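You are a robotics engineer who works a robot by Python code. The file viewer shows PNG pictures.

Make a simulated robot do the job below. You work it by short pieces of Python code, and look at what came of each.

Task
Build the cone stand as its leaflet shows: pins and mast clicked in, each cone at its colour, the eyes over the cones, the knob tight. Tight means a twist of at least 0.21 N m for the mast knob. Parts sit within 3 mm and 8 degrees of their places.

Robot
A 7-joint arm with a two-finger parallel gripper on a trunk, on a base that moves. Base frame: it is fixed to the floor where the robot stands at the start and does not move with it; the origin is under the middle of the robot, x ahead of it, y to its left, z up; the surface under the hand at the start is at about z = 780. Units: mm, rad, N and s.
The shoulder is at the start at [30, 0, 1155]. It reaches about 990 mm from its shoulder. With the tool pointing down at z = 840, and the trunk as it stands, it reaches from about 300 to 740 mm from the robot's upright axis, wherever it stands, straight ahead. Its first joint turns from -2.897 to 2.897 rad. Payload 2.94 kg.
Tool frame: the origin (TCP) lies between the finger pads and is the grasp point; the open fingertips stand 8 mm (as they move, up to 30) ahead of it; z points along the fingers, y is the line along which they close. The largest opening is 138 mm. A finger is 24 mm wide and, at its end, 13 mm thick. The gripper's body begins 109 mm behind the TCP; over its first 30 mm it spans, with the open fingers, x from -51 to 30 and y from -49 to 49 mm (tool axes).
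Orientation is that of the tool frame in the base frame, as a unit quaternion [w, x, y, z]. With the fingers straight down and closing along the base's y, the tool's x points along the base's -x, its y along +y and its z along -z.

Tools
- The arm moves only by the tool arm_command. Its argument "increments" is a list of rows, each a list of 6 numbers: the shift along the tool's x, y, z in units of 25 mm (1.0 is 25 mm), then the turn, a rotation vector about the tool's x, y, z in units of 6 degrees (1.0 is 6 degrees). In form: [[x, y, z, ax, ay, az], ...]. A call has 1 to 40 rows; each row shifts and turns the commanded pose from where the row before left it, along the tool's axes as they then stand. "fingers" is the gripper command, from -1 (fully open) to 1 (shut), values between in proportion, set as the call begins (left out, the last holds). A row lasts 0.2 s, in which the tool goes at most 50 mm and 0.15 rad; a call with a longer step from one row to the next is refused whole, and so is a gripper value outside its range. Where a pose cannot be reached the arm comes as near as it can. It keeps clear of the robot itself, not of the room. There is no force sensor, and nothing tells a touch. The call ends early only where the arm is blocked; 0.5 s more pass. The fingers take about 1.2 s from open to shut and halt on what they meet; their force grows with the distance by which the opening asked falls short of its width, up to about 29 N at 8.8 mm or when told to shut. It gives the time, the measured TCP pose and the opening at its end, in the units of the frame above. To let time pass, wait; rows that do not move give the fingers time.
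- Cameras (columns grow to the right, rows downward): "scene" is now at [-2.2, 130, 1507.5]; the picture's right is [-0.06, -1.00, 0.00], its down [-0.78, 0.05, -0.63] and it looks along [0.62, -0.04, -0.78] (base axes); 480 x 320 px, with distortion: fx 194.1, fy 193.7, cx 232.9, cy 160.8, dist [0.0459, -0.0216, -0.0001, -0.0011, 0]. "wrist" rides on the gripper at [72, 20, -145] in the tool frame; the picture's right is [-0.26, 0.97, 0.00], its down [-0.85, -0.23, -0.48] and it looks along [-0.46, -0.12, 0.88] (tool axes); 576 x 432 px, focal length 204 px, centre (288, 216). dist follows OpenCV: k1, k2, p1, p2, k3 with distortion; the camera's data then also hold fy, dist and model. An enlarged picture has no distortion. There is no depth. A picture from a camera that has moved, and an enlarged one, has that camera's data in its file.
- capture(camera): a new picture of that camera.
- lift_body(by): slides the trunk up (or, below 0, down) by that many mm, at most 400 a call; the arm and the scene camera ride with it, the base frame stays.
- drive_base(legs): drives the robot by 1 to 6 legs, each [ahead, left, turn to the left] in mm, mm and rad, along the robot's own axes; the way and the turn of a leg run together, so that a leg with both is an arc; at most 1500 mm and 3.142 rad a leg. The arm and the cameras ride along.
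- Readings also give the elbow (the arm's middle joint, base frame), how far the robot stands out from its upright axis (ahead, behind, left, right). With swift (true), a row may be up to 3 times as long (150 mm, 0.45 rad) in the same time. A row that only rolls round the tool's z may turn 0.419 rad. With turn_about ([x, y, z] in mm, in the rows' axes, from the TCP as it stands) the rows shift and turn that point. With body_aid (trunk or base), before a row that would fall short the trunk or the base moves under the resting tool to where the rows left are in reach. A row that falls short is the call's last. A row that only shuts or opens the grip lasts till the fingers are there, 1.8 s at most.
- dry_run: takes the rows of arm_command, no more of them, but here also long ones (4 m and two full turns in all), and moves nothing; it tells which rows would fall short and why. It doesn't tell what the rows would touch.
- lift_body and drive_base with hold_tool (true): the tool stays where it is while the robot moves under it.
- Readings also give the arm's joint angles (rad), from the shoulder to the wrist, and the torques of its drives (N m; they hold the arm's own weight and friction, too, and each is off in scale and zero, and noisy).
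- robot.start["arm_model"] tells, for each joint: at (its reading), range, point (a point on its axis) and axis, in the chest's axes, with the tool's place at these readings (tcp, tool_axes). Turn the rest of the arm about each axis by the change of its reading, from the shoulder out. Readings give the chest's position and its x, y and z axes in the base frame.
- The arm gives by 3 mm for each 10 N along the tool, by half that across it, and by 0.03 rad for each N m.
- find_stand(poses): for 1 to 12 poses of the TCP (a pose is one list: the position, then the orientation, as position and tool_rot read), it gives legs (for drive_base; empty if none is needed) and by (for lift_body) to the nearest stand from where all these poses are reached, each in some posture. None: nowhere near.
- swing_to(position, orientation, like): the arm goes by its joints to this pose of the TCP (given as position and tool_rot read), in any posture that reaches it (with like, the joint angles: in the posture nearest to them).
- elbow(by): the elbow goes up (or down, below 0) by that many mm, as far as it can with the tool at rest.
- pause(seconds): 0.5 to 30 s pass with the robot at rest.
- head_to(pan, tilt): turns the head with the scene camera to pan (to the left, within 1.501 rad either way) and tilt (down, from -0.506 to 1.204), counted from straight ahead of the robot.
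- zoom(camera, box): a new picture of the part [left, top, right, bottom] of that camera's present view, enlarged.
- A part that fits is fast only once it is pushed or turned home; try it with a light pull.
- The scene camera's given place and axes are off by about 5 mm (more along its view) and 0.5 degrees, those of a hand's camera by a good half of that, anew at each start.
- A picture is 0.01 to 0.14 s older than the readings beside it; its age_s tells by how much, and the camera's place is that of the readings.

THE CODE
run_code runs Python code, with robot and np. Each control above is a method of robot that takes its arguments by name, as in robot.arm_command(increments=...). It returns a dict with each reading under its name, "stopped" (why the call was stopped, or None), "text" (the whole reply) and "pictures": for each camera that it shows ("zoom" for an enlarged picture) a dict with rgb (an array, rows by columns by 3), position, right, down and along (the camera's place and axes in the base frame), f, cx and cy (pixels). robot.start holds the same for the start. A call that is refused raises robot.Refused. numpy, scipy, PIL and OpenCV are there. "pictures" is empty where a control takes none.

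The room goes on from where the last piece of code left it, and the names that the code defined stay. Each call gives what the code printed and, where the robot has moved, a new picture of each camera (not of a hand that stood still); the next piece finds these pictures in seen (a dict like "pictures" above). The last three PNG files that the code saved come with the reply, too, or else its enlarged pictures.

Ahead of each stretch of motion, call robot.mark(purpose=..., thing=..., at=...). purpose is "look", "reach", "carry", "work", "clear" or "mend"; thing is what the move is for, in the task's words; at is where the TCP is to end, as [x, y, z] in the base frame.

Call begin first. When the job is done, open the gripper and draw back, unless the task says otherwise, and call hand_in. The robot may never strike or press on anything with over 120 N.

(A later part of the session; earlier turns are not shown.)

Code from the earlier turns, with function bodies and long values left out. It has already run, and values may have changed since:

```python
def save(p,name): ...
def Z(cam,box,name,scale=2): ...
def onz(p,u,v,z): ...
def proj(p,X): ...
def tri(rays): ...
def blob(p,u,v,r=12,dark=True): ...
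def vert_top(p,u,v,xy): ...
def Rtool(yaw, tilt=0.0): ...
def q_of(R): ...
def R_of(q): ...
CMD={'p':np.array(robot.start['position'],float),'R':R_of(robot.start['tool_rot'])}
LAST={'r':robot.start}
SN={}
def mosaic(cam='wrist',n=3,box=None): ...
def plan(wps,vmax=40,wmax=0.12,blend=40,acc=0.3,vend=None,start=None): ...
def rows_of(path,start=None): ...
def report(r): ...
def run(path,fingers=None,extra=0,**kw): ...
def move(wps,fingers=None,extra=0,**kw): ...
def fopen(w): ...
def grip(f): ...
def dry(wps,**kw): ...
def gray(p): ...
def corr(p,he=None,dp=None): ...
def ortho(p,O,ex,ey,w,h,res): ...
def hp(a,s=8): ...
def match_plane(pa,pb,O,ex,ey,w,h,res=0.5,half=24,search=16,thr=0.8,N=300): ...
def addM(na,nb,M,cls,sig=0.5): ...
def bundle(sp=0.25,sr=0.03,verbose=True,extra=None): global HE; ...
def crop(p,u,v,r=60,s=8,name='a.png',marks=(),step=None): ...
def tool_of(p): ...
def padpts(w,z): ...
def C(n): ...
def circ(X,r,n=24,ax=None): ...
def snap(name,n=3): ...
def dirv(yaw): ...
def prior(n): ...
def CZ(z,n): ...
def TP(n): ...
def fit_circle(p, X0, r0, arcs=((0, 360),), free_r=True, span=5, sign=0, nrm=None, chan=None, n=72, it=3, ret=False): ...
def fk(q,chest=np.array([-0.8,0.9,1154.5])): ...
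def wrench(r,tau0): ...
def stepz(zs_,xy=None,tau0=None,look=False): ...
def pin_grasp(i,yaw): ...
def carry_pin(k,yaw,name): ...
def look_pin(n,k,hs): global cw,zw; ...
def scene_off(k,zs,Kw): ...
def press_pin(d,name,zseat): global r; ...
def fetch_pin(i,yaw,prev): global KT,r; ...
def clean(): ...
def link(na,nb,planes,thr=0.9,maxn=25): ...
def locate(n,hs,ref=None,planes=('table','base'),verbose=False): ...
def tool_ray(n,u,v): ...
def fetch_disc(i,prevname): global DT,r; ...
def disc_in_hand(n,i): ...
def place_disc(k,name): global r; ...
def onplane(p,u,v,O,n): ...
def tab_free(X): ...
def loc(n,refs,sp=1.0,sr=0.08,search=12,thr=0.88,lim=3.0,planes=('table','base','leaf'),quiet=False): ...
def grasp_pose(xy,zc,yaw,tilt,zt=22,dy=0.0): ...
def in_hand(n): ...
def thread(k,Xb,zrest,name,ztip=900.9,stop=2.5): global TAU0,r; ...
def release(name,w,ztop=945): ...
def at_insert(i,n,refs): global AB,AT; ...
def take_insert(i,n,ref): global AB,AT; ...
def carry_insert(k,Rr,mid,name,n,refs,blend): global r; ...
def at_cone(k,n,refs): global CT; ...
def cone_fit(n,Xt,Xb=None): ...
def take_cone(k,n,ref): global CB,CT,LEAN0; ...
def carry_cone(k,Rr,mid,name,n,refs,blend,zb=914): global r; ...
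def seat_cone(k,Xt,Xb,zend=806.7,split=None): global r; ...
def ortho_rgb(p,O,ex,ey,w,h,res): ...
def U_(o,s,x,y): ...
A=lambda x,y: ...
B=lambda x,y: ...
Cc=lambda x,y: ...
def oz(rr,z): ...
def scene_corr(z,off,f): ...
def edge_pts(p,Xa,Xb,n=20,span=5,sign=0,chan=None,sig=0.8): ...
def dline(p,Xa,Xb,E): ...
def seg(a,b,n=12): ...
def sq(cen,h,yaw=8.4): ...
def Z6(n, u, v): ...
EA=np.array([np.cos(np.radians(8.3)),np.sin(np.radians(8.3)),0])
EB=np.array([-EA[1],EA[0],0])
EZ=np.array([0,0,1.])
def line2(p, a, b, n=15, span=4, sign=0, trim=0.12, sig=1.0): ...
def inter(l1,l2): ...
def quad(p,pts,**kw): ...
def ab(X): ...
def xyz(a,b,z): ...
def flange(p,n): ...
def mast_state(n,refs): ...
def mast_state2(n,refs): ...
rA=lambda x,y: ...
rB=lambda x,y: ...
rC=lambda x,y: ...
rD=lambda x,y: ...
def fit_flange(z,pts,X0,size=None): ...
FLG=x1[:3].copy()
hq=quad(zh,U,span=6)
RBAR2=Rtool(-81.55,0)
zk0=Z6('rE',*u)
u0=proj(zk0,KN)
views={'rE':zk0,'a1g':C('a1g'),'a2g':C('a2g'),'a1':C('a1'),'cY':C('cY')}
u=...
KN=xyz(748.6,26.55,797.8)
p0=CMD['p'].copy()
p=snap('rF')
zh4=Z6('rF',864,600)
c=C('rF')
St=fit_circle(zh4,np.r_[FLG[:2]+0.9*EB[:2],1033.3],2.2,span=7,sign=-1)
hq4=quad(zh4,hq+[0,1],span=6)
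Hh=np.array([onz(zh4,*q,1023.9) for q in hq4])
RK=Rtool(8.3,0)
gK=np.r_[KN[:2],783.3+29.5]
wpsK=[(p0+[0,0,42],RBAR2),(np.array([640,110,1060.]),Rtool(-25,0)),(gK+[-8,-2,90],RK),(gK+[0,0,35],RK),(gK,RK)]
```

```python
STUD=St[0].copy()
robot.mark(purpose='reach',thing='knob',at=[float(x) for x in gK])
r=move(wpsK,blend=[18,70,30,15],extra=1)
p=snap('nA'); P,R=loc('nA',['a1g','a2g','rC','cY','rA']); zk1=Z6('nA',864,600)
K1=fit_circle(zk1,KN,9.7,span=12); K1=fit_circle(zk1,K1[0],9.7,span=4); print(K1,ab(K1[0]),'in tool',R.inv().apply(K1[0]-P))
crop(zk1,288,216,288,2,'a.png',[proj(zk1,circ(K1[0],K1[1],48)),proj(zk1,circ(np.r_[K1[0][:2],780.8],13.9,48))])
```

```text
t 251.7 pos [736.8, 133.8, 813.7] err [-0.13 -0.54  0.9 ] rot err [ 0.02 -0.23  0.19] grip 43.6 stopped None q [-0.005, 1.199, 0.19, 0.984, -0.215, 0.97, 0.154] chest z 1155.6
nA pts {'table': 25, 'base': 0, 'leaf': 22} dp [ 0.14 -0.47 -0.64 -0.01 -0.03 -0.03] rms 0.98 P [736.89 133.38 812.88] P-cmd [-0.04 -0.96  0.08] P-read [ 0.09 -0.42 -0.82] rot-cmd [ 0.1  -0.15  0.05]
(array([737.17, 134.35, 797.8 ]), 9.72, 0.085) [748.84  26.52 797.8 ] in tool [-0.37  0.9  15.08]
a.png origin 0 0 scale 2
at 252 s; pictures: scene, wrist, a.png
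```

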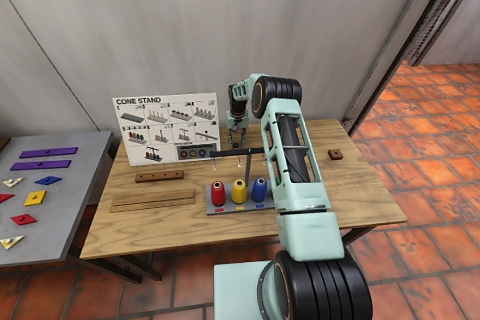

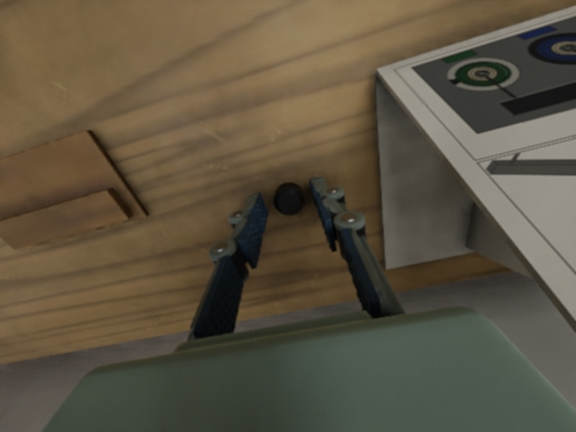

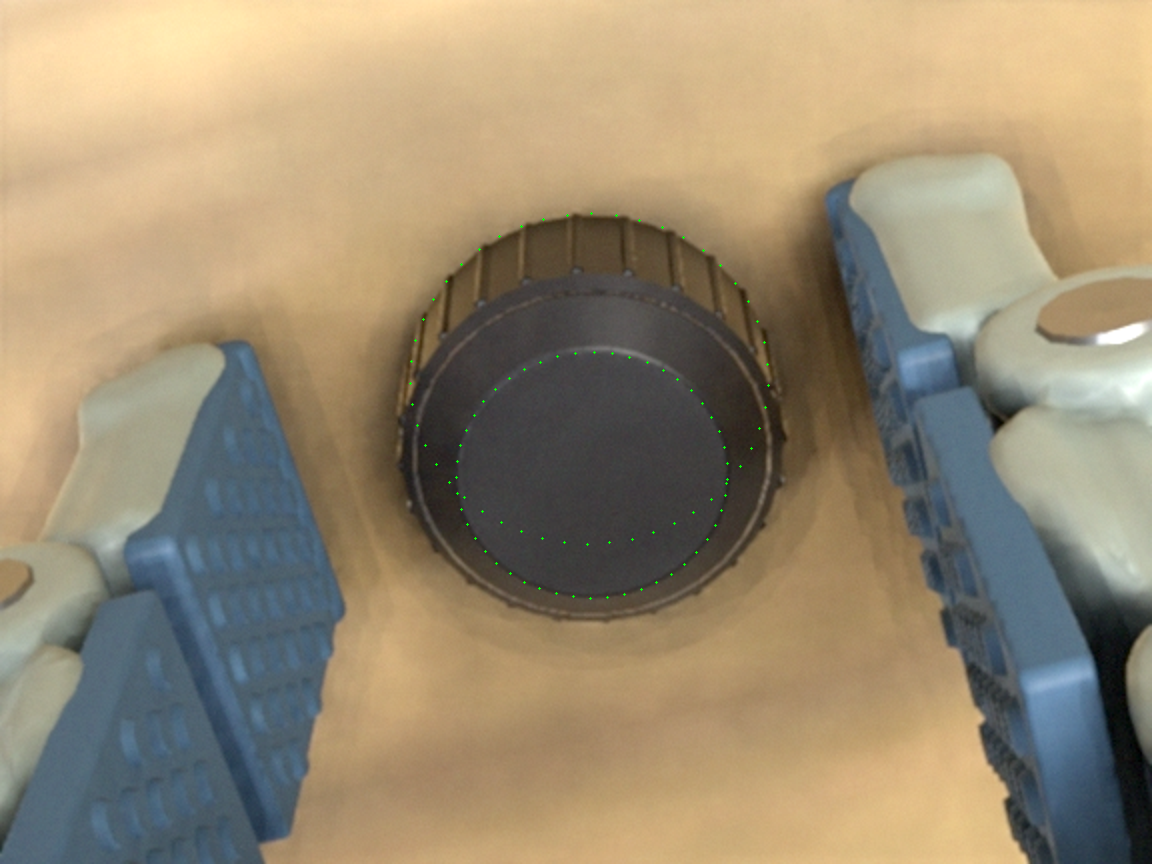

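```python
grip(1)
p=snap('nB'); p['free']=False; P,R=loc('nB',['nA']); zk2=Z6('nB',864,600)
K2=fit_circle(zk2,K1[0]-0.9*EB,9.7,span=8); K2=fit_circle(zk2,K2[0],9.7,span=4); KT=R.inv().apply(K2[0]-P); print(K2,'in tool',KT)
Kb=fit_circle(zk2,np.r_[K2[0][:2],780.8],13.75,((-60,60),),span=5,free_r=False); print(Kb,R.inv().apply(Kb[0]-P))
crop(zk2,288,216,288,2,'a.png',[proj(zk2,circ(K2[0],K2[1],48)),proj(zk2,circ(Kb[0],13.75,48))])
# the bar's eyes and edges, as they lay after letting go
c=C('rF')
for k,(u,v) in zip('RYG',((467,182),(627,521),(804,894))):
    for z in (1020.5,1021.5):
        X=onz(c,u,v,z); E_=fit_circle(c,X,7.3,((-60,60),(120,300)),span=4); print(k,z,ab(E_[0]),E_[1:])
```

```text
t 252.5 pos [737.0, 133.9, 813.5] err [ 0.07 -0.44  0.7 ] rot err [ 0.02 -0.23  0.19] grip 27.8 stopped None q [-0.005, 1.201, 0.19, 0.984, -0.215, 0.97, 0.154] chest z 1155.6
nB pts {'table': 20, 'base': 0, 'leaf': 25} dp [ 0.15 -0.23 -0.91 -0.04 -0.04 -0.04] rms 0.54 P [737.02 133.5  812.68] P-cmd [ 0.1  -0.84 -0.12] P-read [ 0.02 -0.4  -0.82] rot-cmd [ 0.08 -0.18  0.03]
(array([737.25, 133.27, 797.8 ]), 9.79, 0.071) in tool [-0.14 -0.27 14.88]
(array([737.23, 133.25, 780.8 ]), 13.75, 0.038) [-0.07 -0.31 31.88]
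a.png origin 0 0 scale 2
R 1020.5 [ 439.65  136.32 1020.5 ] (6.49, 0.004)
R 1021.5 [ 440.11  136.04 1021.5 ] (6.45, 0.004)
Y 1020.5 [ 439.98   56.28 1020.5 ] (6.43, 0.08)
Y 1021.5 [ 440.43   56.48 1021.5 ] (6.39, 0.082)
G 1020.5 [ 441.63 -102.91 1020.5 ] (5.16, 0.134)
G 1021.5 [ 442.09 -101.75 1021.5 ] (5.13, 0.166)
at 253 s; pictures: scene, wrist, a.png
```

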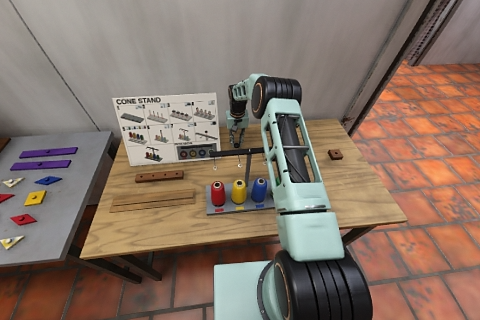

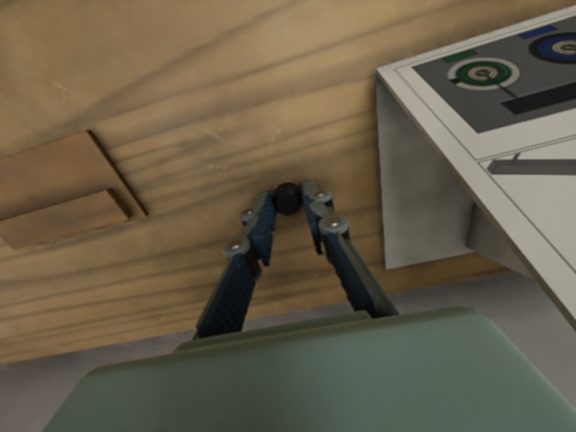

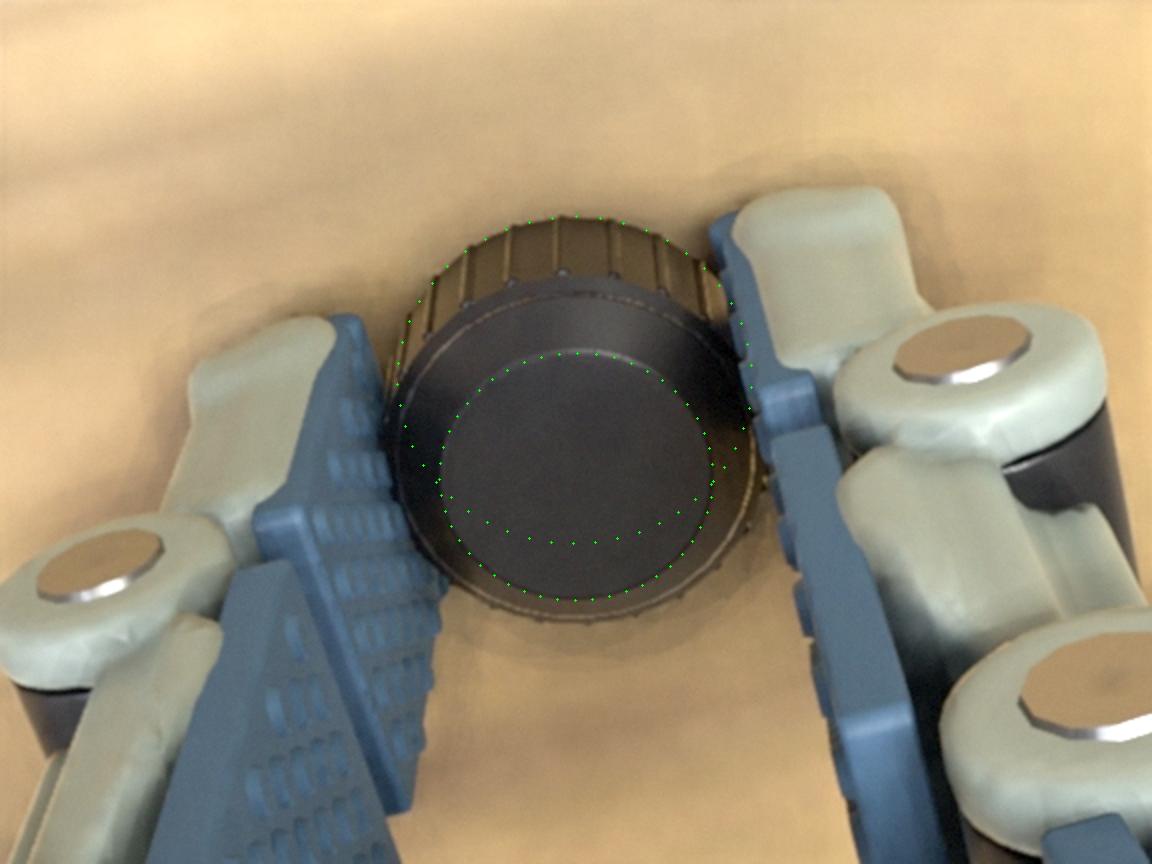

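```python
YAW0=172; RK0=Rtool(YAW0,0); p0=CMD['p'].copy(); KB=np.array([-0.1,-0.29,31.9])
tg=np.r_[STUD[:2],1033.3+3.0]-RK0.apply(KB)
wp=[(p0+[-6,-2,80],Rtool(16,0)),(np.array([640,110,1085.]),Rtool(95,0)),(tg+[0,0,24],Rtool(163,0)),(tg,RK0)]
kw=dict(blend=[45,70,14],wmax=0.14)
path=plan(wp,**kw); print([tuple(int(x) for x in np.round(ab(q)-[498,16,31.9+1033.3],0)) for q,_ in path]); dry(wp,**kw)
full=[(np.array(a,float),b) for a,b in wp]+[(tg-[0,0,8],Rtool(y,0)) for y in (120,60,0,-60,-120,-152)]
print(robot.dry_run(increments=rows_of(full))['text'])
```

```text
[(250, 10, -243), (248, 10, -222), (244, 10, -190), (236, 9, -159), (231, 8, -146), (223, 7, -128), (214, 6, -110), (205, 6, -91), (195, 5, -72), (186, 4, -53), (177, 3, -34), (167, 2, -19), (155, 2, -6), (143, 1, 4), (128, 1, 12), (112, 0, 18), (96, 0, 22), (79, 0, 23), (62, 0, 24), (44, 0, 25), (27, 0, 26), (12, 0, 26), (6, 0, 25), (0, 0, 14), (0, 0, 7), (0, 0, 3)]
26 rows: every row is in reach
every row is in reach
at 253 s; pictures: scene, wrist
```

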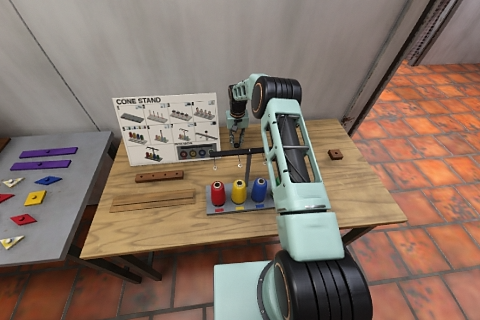

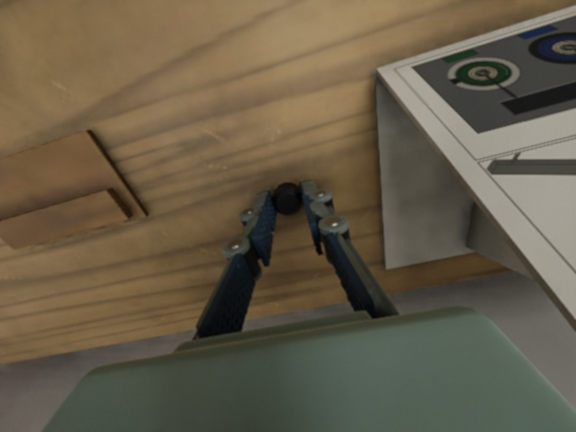

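```python
robot.mark(purpose='carry',thing='knob',at=[float(tg[0]),float(tg[1]),float(tg[2]-6)])
r=run(path,extra=1)
p=snap('nC'); P,R=loc('nC',['rC','rF','mC','kY']); zk3=Z6('nC',864,600); c=C('nC')
X=P+R.apply(KB); print('knob bottom',ab(X),'stud',ab(STUD))
crop(zk3,288,216,288,2,'a.png',[proj(zk3,circ(P+R.apply(KT),9.79,48)),proj(zk3,circ(X,13.75,48))]); save(p,'b.png')
zs=Z('scene',[225,125,275,158],'c.png',2)
```

```text
t 258.3 pos [491.9, 87.5, 1069.0] err [ 1.01 -0.26  0.8 ] rot err [ 0.11 -0.01 -0.15] grip 27.8 stopped None q [0.787, 0.29, 1.021, 1.984, -0.286, 1.023, -2.531] chest z 1155.3
nC pts {'table': 51, 'base': 3, 'leaf': 41} dp [-0.53 -0.31  0.09 -0.05  0.04  0.01] rms 0.29 P [ 490.91   87.51 1068.68] P-cmd [ 0.02 -0.25  0.48] P-read [-0.99  0.01 -0.32] rot-cmd [-0.02  0.13 -0.1 ]
knob bottom [ 498.31   16.04 1036.78] stud [ 498.4    16.29 1033.3 ]
a.png origin 0 0 scale 2
at 258 s; pictures: scene, wrist, a.png, b.png, c.png
```

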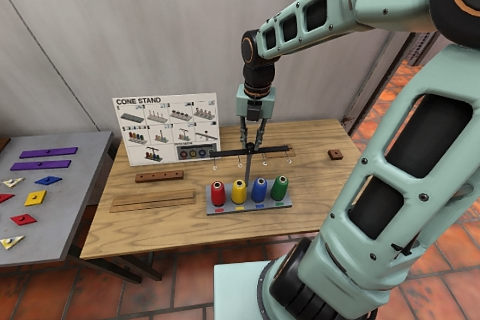

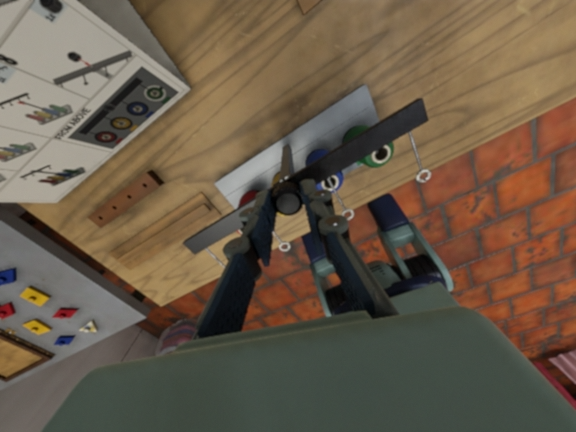

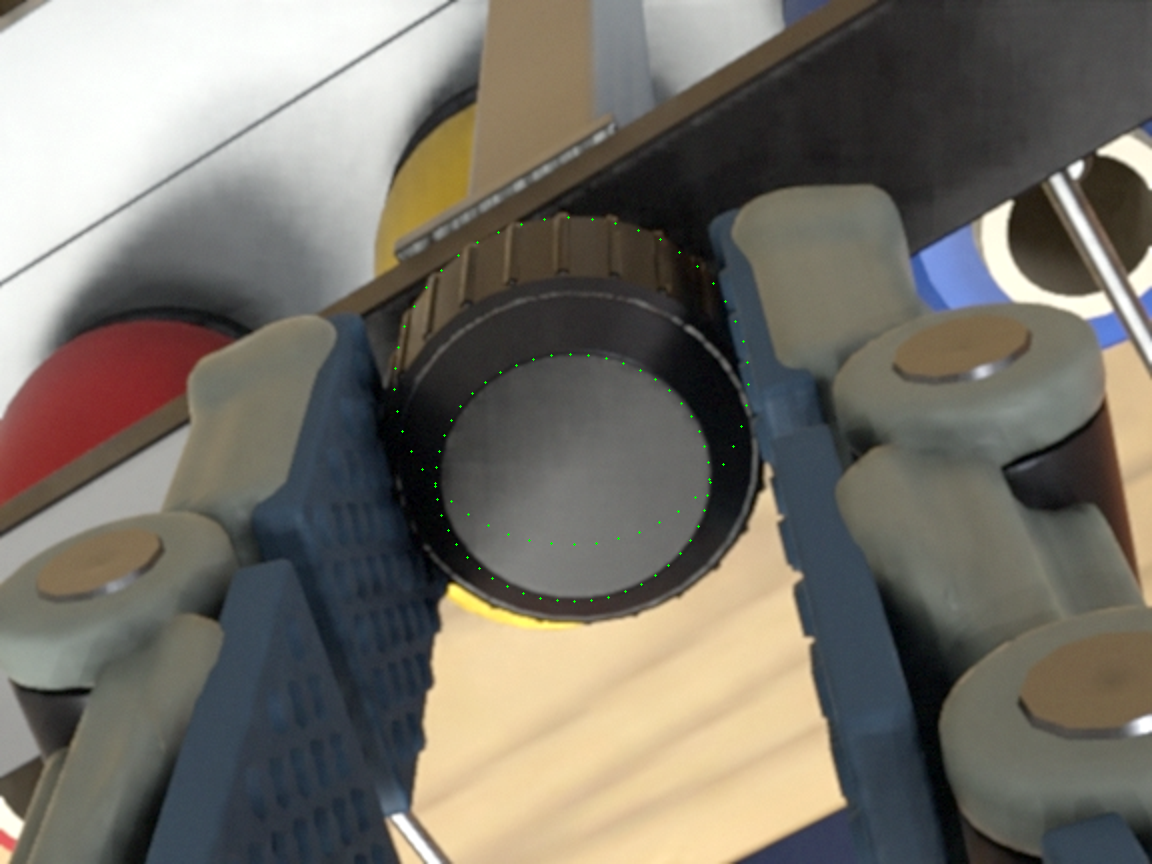

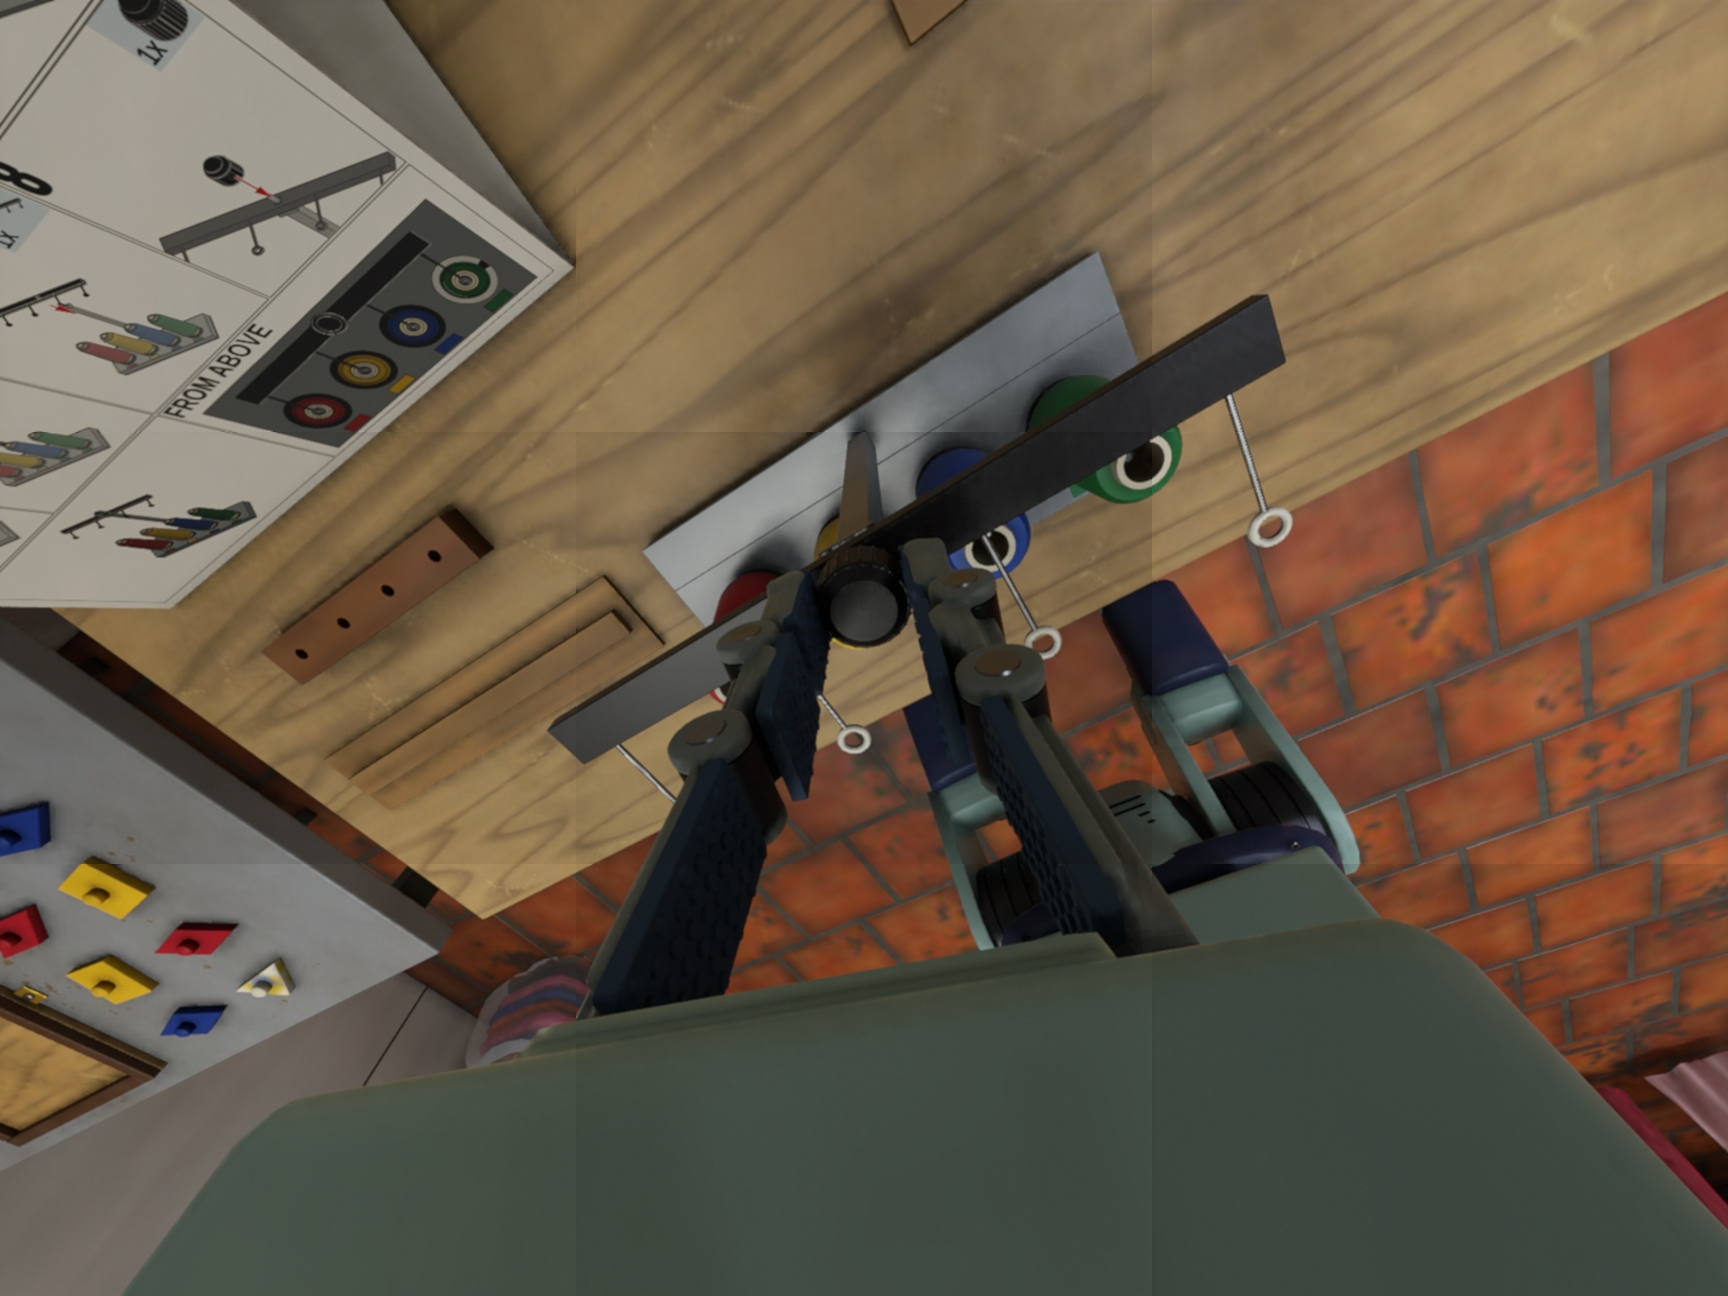

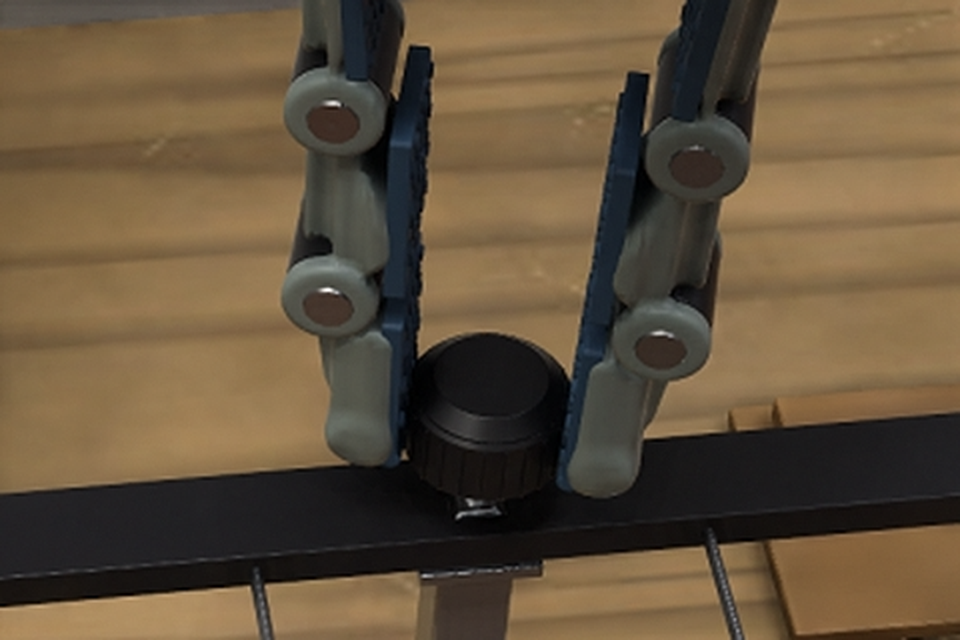

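```python
c=C('nC')
Lf1=line2(c,(1268,296),(900,517),span=4,trim=0.05); Ln1=line2(c,(1285,362),(1000,525),span=4); Le1=line2(c,(1268,296),(1285,362),span=4)
Lf2=line2(c,(549,732),(715,631),span=3); Ln2=line2(c,(583,764),(715,690),span=4); Le2=line2(c,(549,732),(583,764),span=4)
cor=np.array([inter(Lf1,Le1),inter(Ln1,Le1),inter(Ln2,Le2),inter(Lf2,Le2)]); W=np.array([onz(c,*q,1023.9) for q in cor]); print(ab(W),ab(W).mean(0))
crop(c,1240,350,80,7,'a.png',[cor[:1],cor[1:2]]); crop(c,600,730,80,7,'b.png',[cor[2:3],cor[3:]])
print('flange',[ab(onz(zk3,x/2,y/2,1015.8)) for x,y in ((397,255),(617,126))])
for k,(u,v) in zip('YBG',((854,739),(1042,642),(1270,526))):
    X_=onz(c,u,v,1020.8); E_=fit_circle(c,X_,6.45,((-180,-30),(30,180)),span=3,sign=-1); print(k,ab(E_[0]),E_[1:])
c2=C('rF')
for k,(u,v) in zip('RYG',((467,182),(627,521),(804,894))):
    X_=onz(c2,u,v,1020.8); E_=fit_circle(c2,X_,6.45,((0,360),),span=3,sign=-1); print(k,ab(E_[0]),E_[1:])
```

```text
[[ 508.9  -118.23 1023.9 ]
 [ 489.44 -118.35 1023.9 ]
 [ 487.72  150.97 1023.9 ]
 [ 506.88  151.13 1023.9 ]] [ 498.23   16.38 1023.9 ]
a.png origin 1160 290 scale 7
b.png origin 520 670 scale 7
flange [array([ 508.69,   26.9 , 1015.8 ]), array([ 508.47,    5.26, 1015.8 ])]
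Y [ 439.79   56.11 1020.8 ] (6.5, 0.074)
B [ 440.41  -23.87 1020.8 ] (6.47, 0.111)
G [ 440.95 -103.92 1020.8 ] (6.55, 0.007)
R [ 439.79  136.23 1020.8 ] (6.47, 0.037)
Y [ 440.15   56.32 1020.8 ] (6.42, 0.066)
G [ 441.18 -104.05 1020.8 ] (6.59, 0.113)
at 258 s; pictures: a.png, b.png
```

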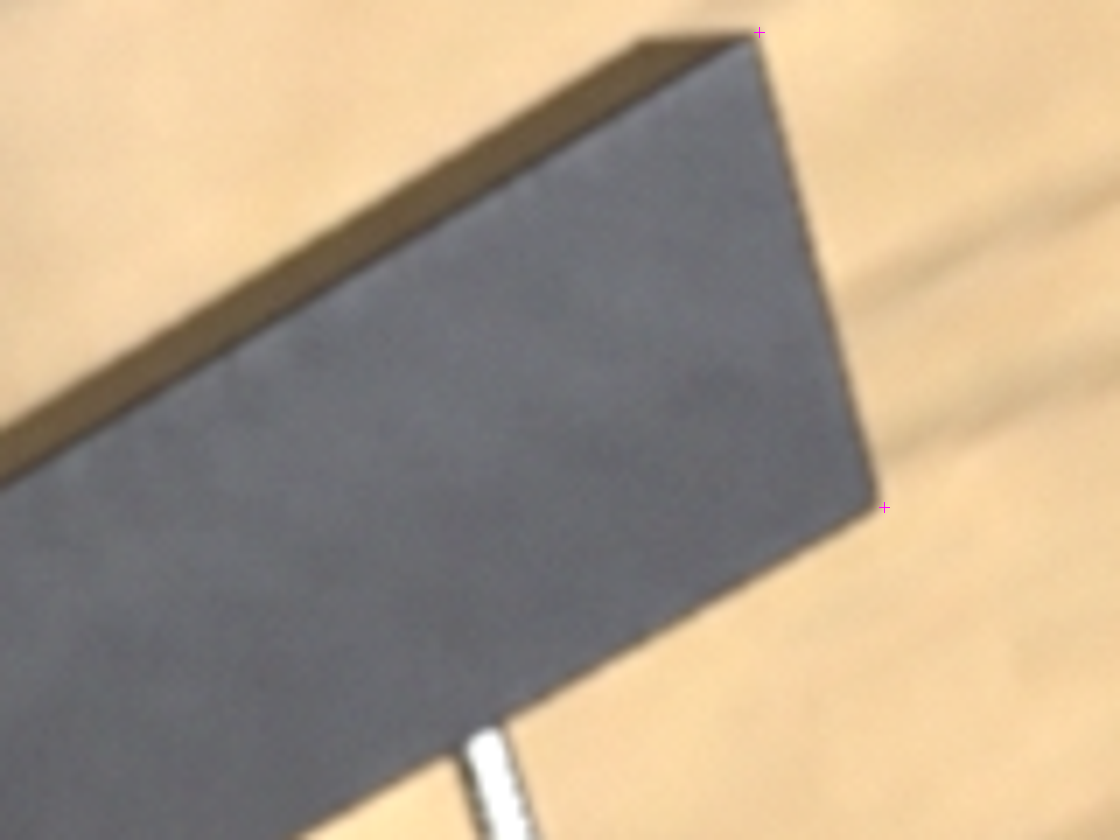

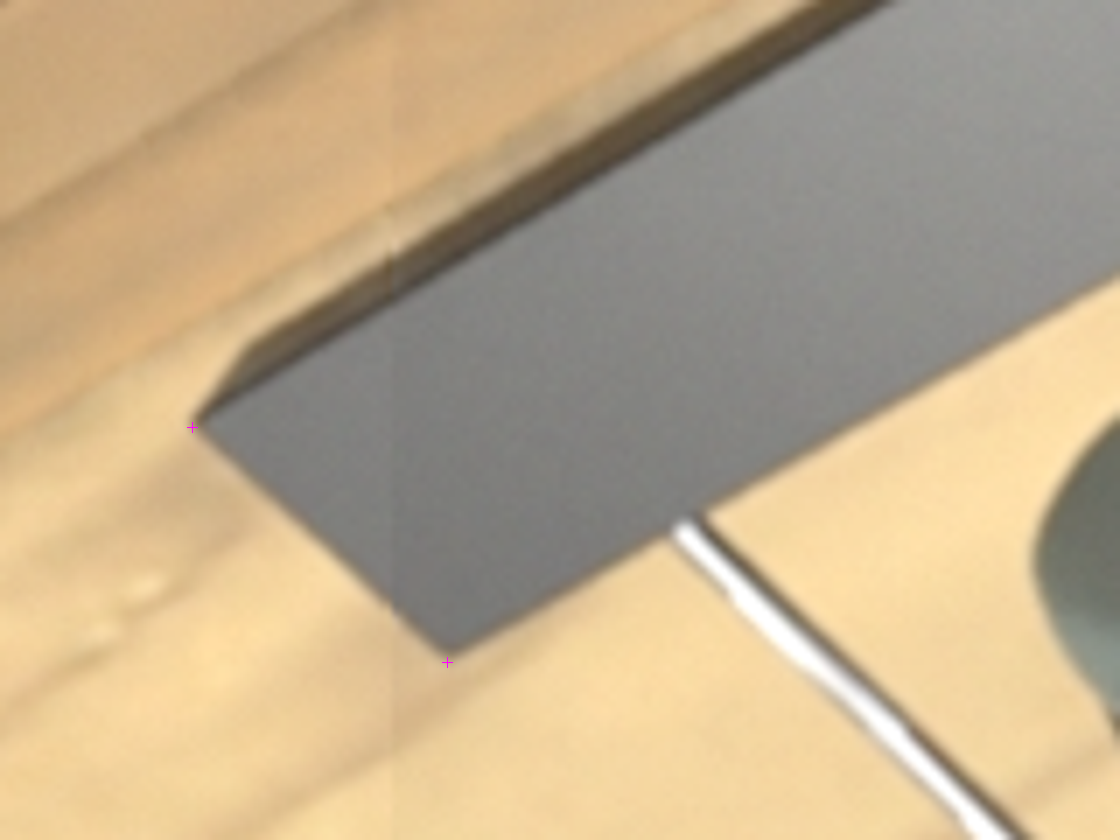

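```python
TAU0=np.array(LAST['r']['joint torques']); p0=CMD['p'].copy(); tg=p0-0.3*EA-8.0*EZ
r=run([(p0+(tg-p0)*np.array([1,1,0.25]),RK0),(p0+(tg-p0)*np.array([1,1,0.65]),RK0),(tg,RK0)]); print(wrench(r,TAU0),r['joint torques'],TAU0)
def knob_state(n,refs,pic=True):
    p=snap(n); p['free']=False; P,R=loc(n,refs); z=Z6(n,864,600)
    K=fit_circle(z,P+R.apply(KT),9.79,span=4); print('knob top by hand',ab(P+R.apply(KT)),'seen',K[1:],'in tool',R.inv().apply(K[0]-P),'bottom z',(P+R.apply(KB))[2])
    if pic:
        crop(z,288,216,288,2,'a.png',[proj(z,circ(P+R.apply(KT),9.79,48))]); Z('scene',[235,138,265,158],'b.png',2)
    return z
zk4=knob_state('nD',['nC'])
```

```text
t 259.4 pos [491.1, 87.3, 1060.5] err [ 0.51 -0.42  0.3 ] rot err [ 0.12  0.11 -0.15] grip 27.2 stopped None q [0.777, 0.302, 1.012, 1.998, -0.3, 1.002, -2.519] chest z 1155.2
[-1.03 -1.2   1.91] [0.85, -5.41, 1.79, -4.45, -0.24, 0.34, -0.16] [ 0.43 -5.01  2.05 -4.27  0.   -0.17 -0.11]
nD pts {'table': 25, 'base': 25, 'leaf': 25} dp [-0.47  0.53 -0.5  -0.02  0.01  0.02] rms 1.04 P [ 490.45   87.9  1059.77] P-cmd [-0.14  0.18 -0.43] P-read [-0.65  0.6  -0.73] rot-cmd [ 0.02  0.15 -0.11]
knob top by hand [ 497.91   16.49 1044.89] seen (9.59, 0.036) in tool [ 0.06 -0.06 14.88] bottom z 1027.873684860611
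a.png origin 0 0 scale 2
at 259 s; pictures: scene, wrist, a.png, b.png
```

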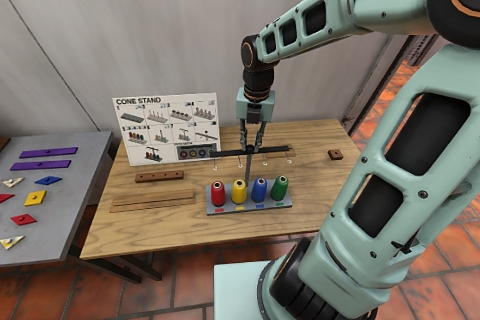

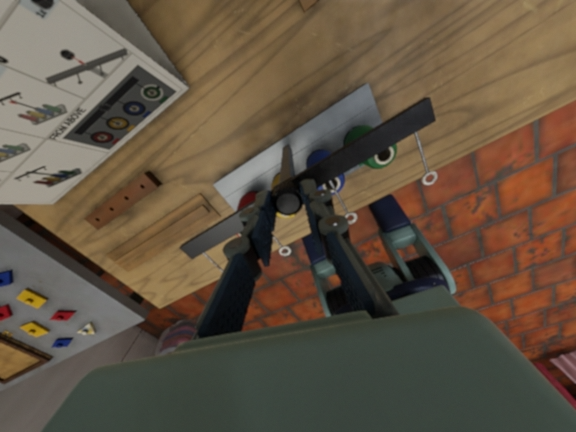

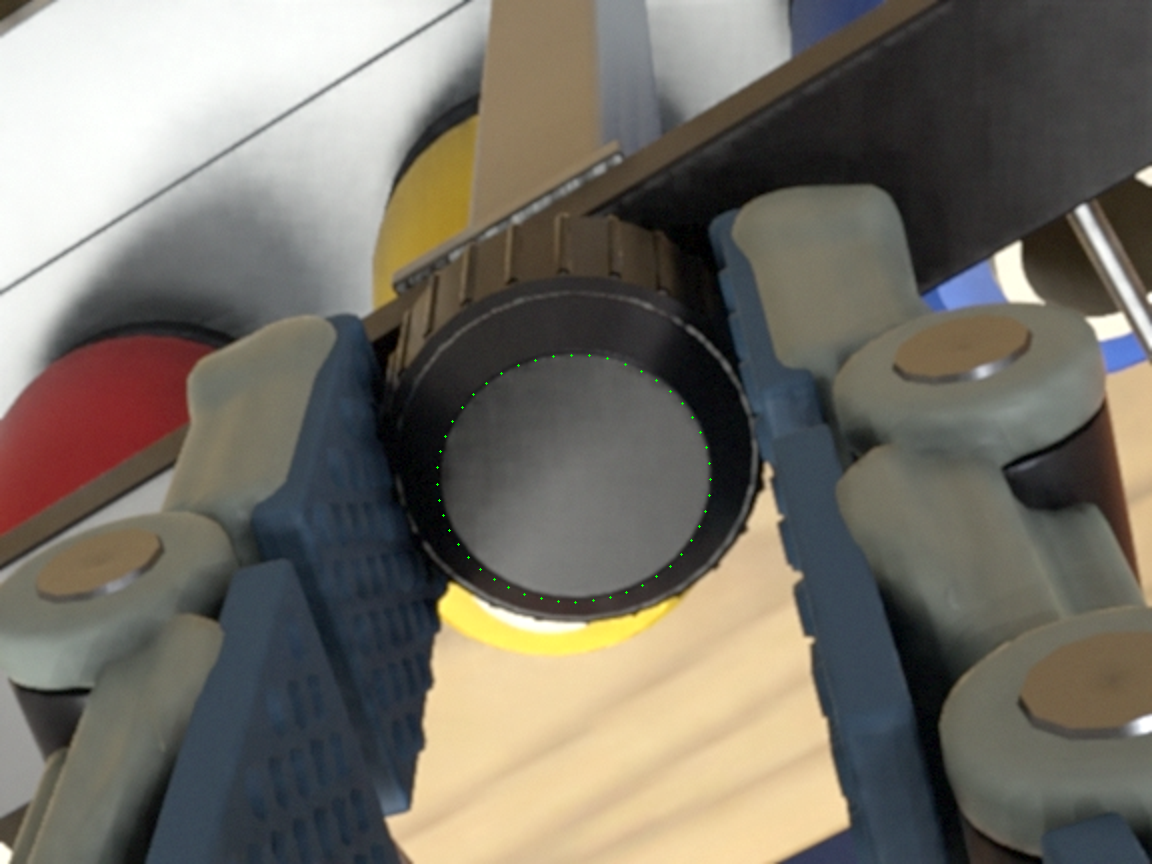

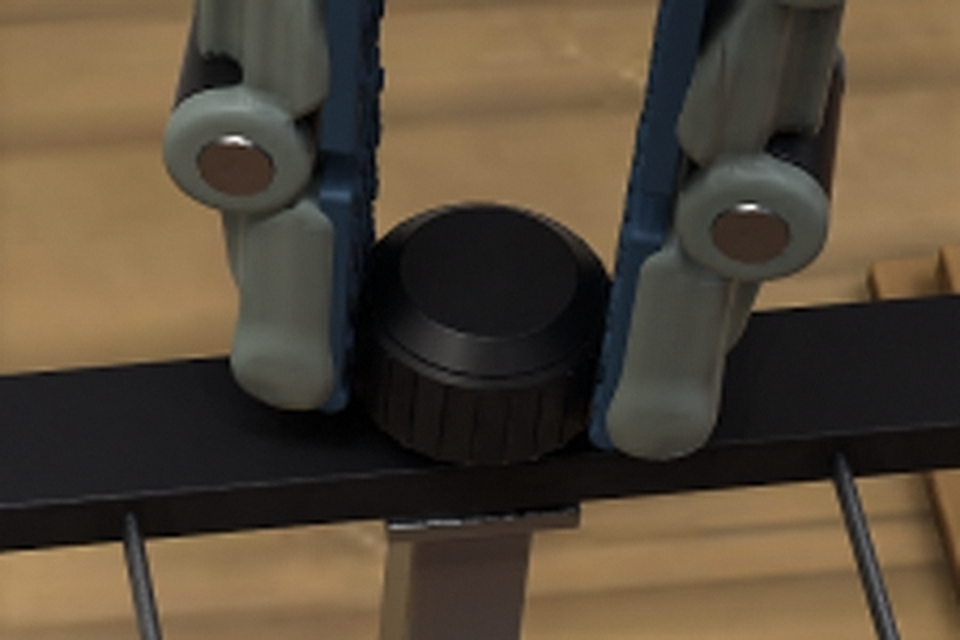

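```python
TAU0=np.array(LAST['r']['joint torques']); p0=CMD['p'].copy(); tg=p0-3.5*EZ
robot.mark(purpose='work',thing='screw the knob on',at=[float(tg[0]),float(tg[1]),1055.8])
r=run([(p0-2*EZ,RK0),(tg,RK0)]); print(wrench(r,TAU0),r['joint torques'])
zk5=knob_state('nE',['nC'])
def bar_z(n):
    # height of the camera over the eyes, from their spacing, in a picture at the start of a stroke
    c=C(n); out=[]
    for b_,a_ in ((56.2,439.9),(-23.9,440.4),(-104,441.0)):
        out.append(fit_circle(c,xyz(a_,b_,1020.8),6.48,((-180,-30),(30,180)),span=4,sign=-1)[0])
    return ab(np.array(out))
print(bar_z('nD'),bar_z('nE'))
```

```text
t 259.8 pos [491.2, 87.2, 1060.5] err [ 0.61 -0.52  3.8 ] rot err [ 0.12  0.11 -0.15] grip 27.2 stopped None q [0.773, 0.305, 1.009, 1.997, -0.304, 1.002, -2.517] chest z 1155.5
[ 1.09 -0.84 -6.52] [0.91, -4.05, 0.6, -2.86, -0.68, 0.04, -0.13]
nE pts {'table': 25, 'base': 25, 'leaf': 25} dp [-0.49  0.68 -0.55 -0.03  0.01  0.02] rms 0.95 P [ 490.52   87.95 1059.73] P-cmd [-0.08  0.23  3.03] P-read [-0.68  0.75 -0.77] rot-cmd [ 0.02  0.11 -0.13]
knob top by hand [ 497.99   16.53 1044.85] seen (9.59, 0.032) in tool [ 0.08 -0.   14.88] bottom z 1027.8337564996807
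a.png origin 0 0 scale 2
[[ 439.78   56.01 1020.8 ]
 [ 440.38  -24.12 1020.8 ]
 [ 441.   -103.87 1020.8 ]] [[ 439.83   56.06 1020.8 ]
 [ 440.58  -24.01 1020.8 ]
 [ 441.08 -103.84 1020.8 ]]
at 260 s; pictures: scene, wrist, a.png, b.png
```

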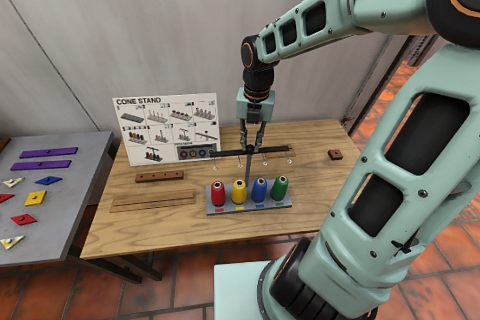

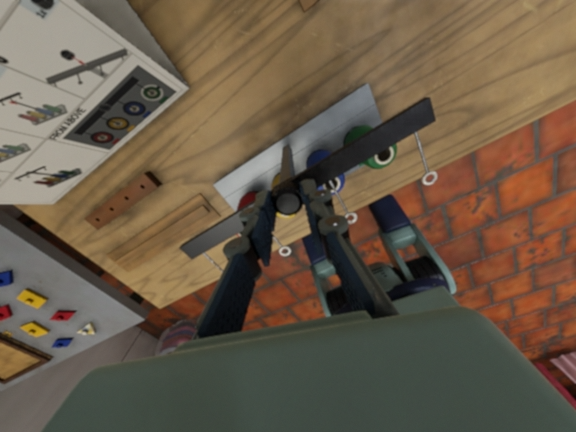

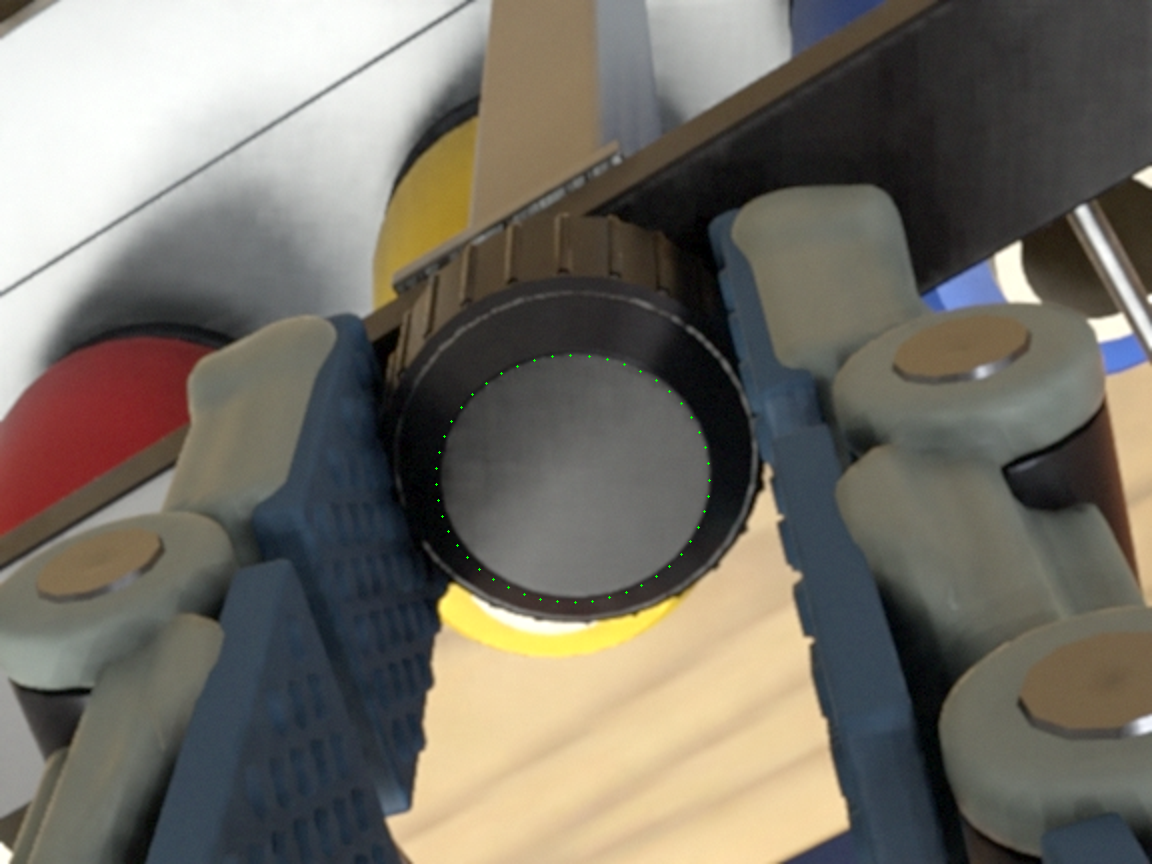

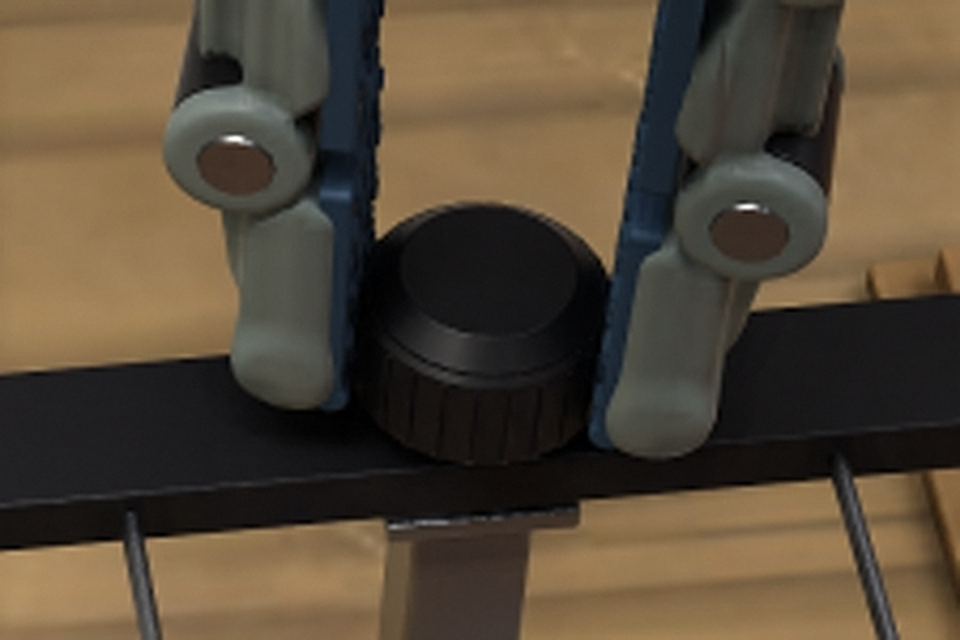

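```python
YAW=[172.0]
def roll(deg,fingers=None,vmax=21.0,extra=0):
    # pure rolls about the tool's z (positive = clockwise from above), eased in and out
    n=max(2,int(np.ceil(abs(deg)/vmax+1.3))); w=np.minimum(1,np.minimum(np.arange(1,n+1),np.arange(n,0,-1))/2.6); st=deg*w/w.sum()
    while np.abs(st).max()>23.5: n+=1; w=np.minimum(1,np.minimum(np.arange(1,n+1),np.arange(n,0,-1))/2.6); st=deg*w/w.sum()
    rows=[[0.,0.,0.,0.,0.,float(s/6)] for s in st]+[[0.]*6]*extra
    kw={} if fingers is None else {'fingers':float(fingers)}
    r=robot.arm_command(increments=rows,**kw); YAW[0]-=deg; CMD['R']=Rtool(YAW[0],0); LAST['r']=r; report(r); print('tau',r['joint torques'],'yaw',YAW[0])
    if r['stopped']: print(r['text'])
    return r
print(robot.dry_run(increments=[[0,0,0,0,0,330/6/15]]*15)['text']); print([l for l in LAST['r']['text'].split('\n') if 'allow' in l])
r=roll(330)
zk6=knob_state('nF',['rC','rF','nC']); print([l for l in LAST['r']['text'].split('\n') if 'allow' in l])
```

```text
every row is in reach
["joints allow a turn about the tool's z of: [5.76, -1.222]"]
t 263.8 pos [490.9, 88.4, 1059.4] err [0.31 0.68 2.7 ] rot err [ 0.02 -0.11  0.01] grip 27.2 stopped None q [0.04, 0.182, 0.155, 2.002, -0.033, 0.96, 2.991] chest z 1155.2
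tau [1.03, -5.98, -1.56, -3.89, -0.88, 0.24, -0.12] yaw -158.0
nF pts {'table': 53, 'base': 10, 'leaf': 35} dp [-0.07 -0.88 -0.2   0.06  0.06  0.04] rms 0.39 P [ 490.66   87.53 1058.87] P-cmd [ 0.06 -0.19  2.17] P-read [-0.24 -0.87 -0.53] rot-cmd [-0.03 -0.11  0.03]
knob top by hand [ 497.98   16.   1043.99] seen (9.67, 0.038) in tool [ 0.21 -0.25 14.88] bottom z 1026.972602574492
a.png origin 0 0 scale 2
["joints allow a turn about the tool's z of: [0.0, -6.283]"]
at 264 s; pictures: scene, wrist, a.png, b.png
```

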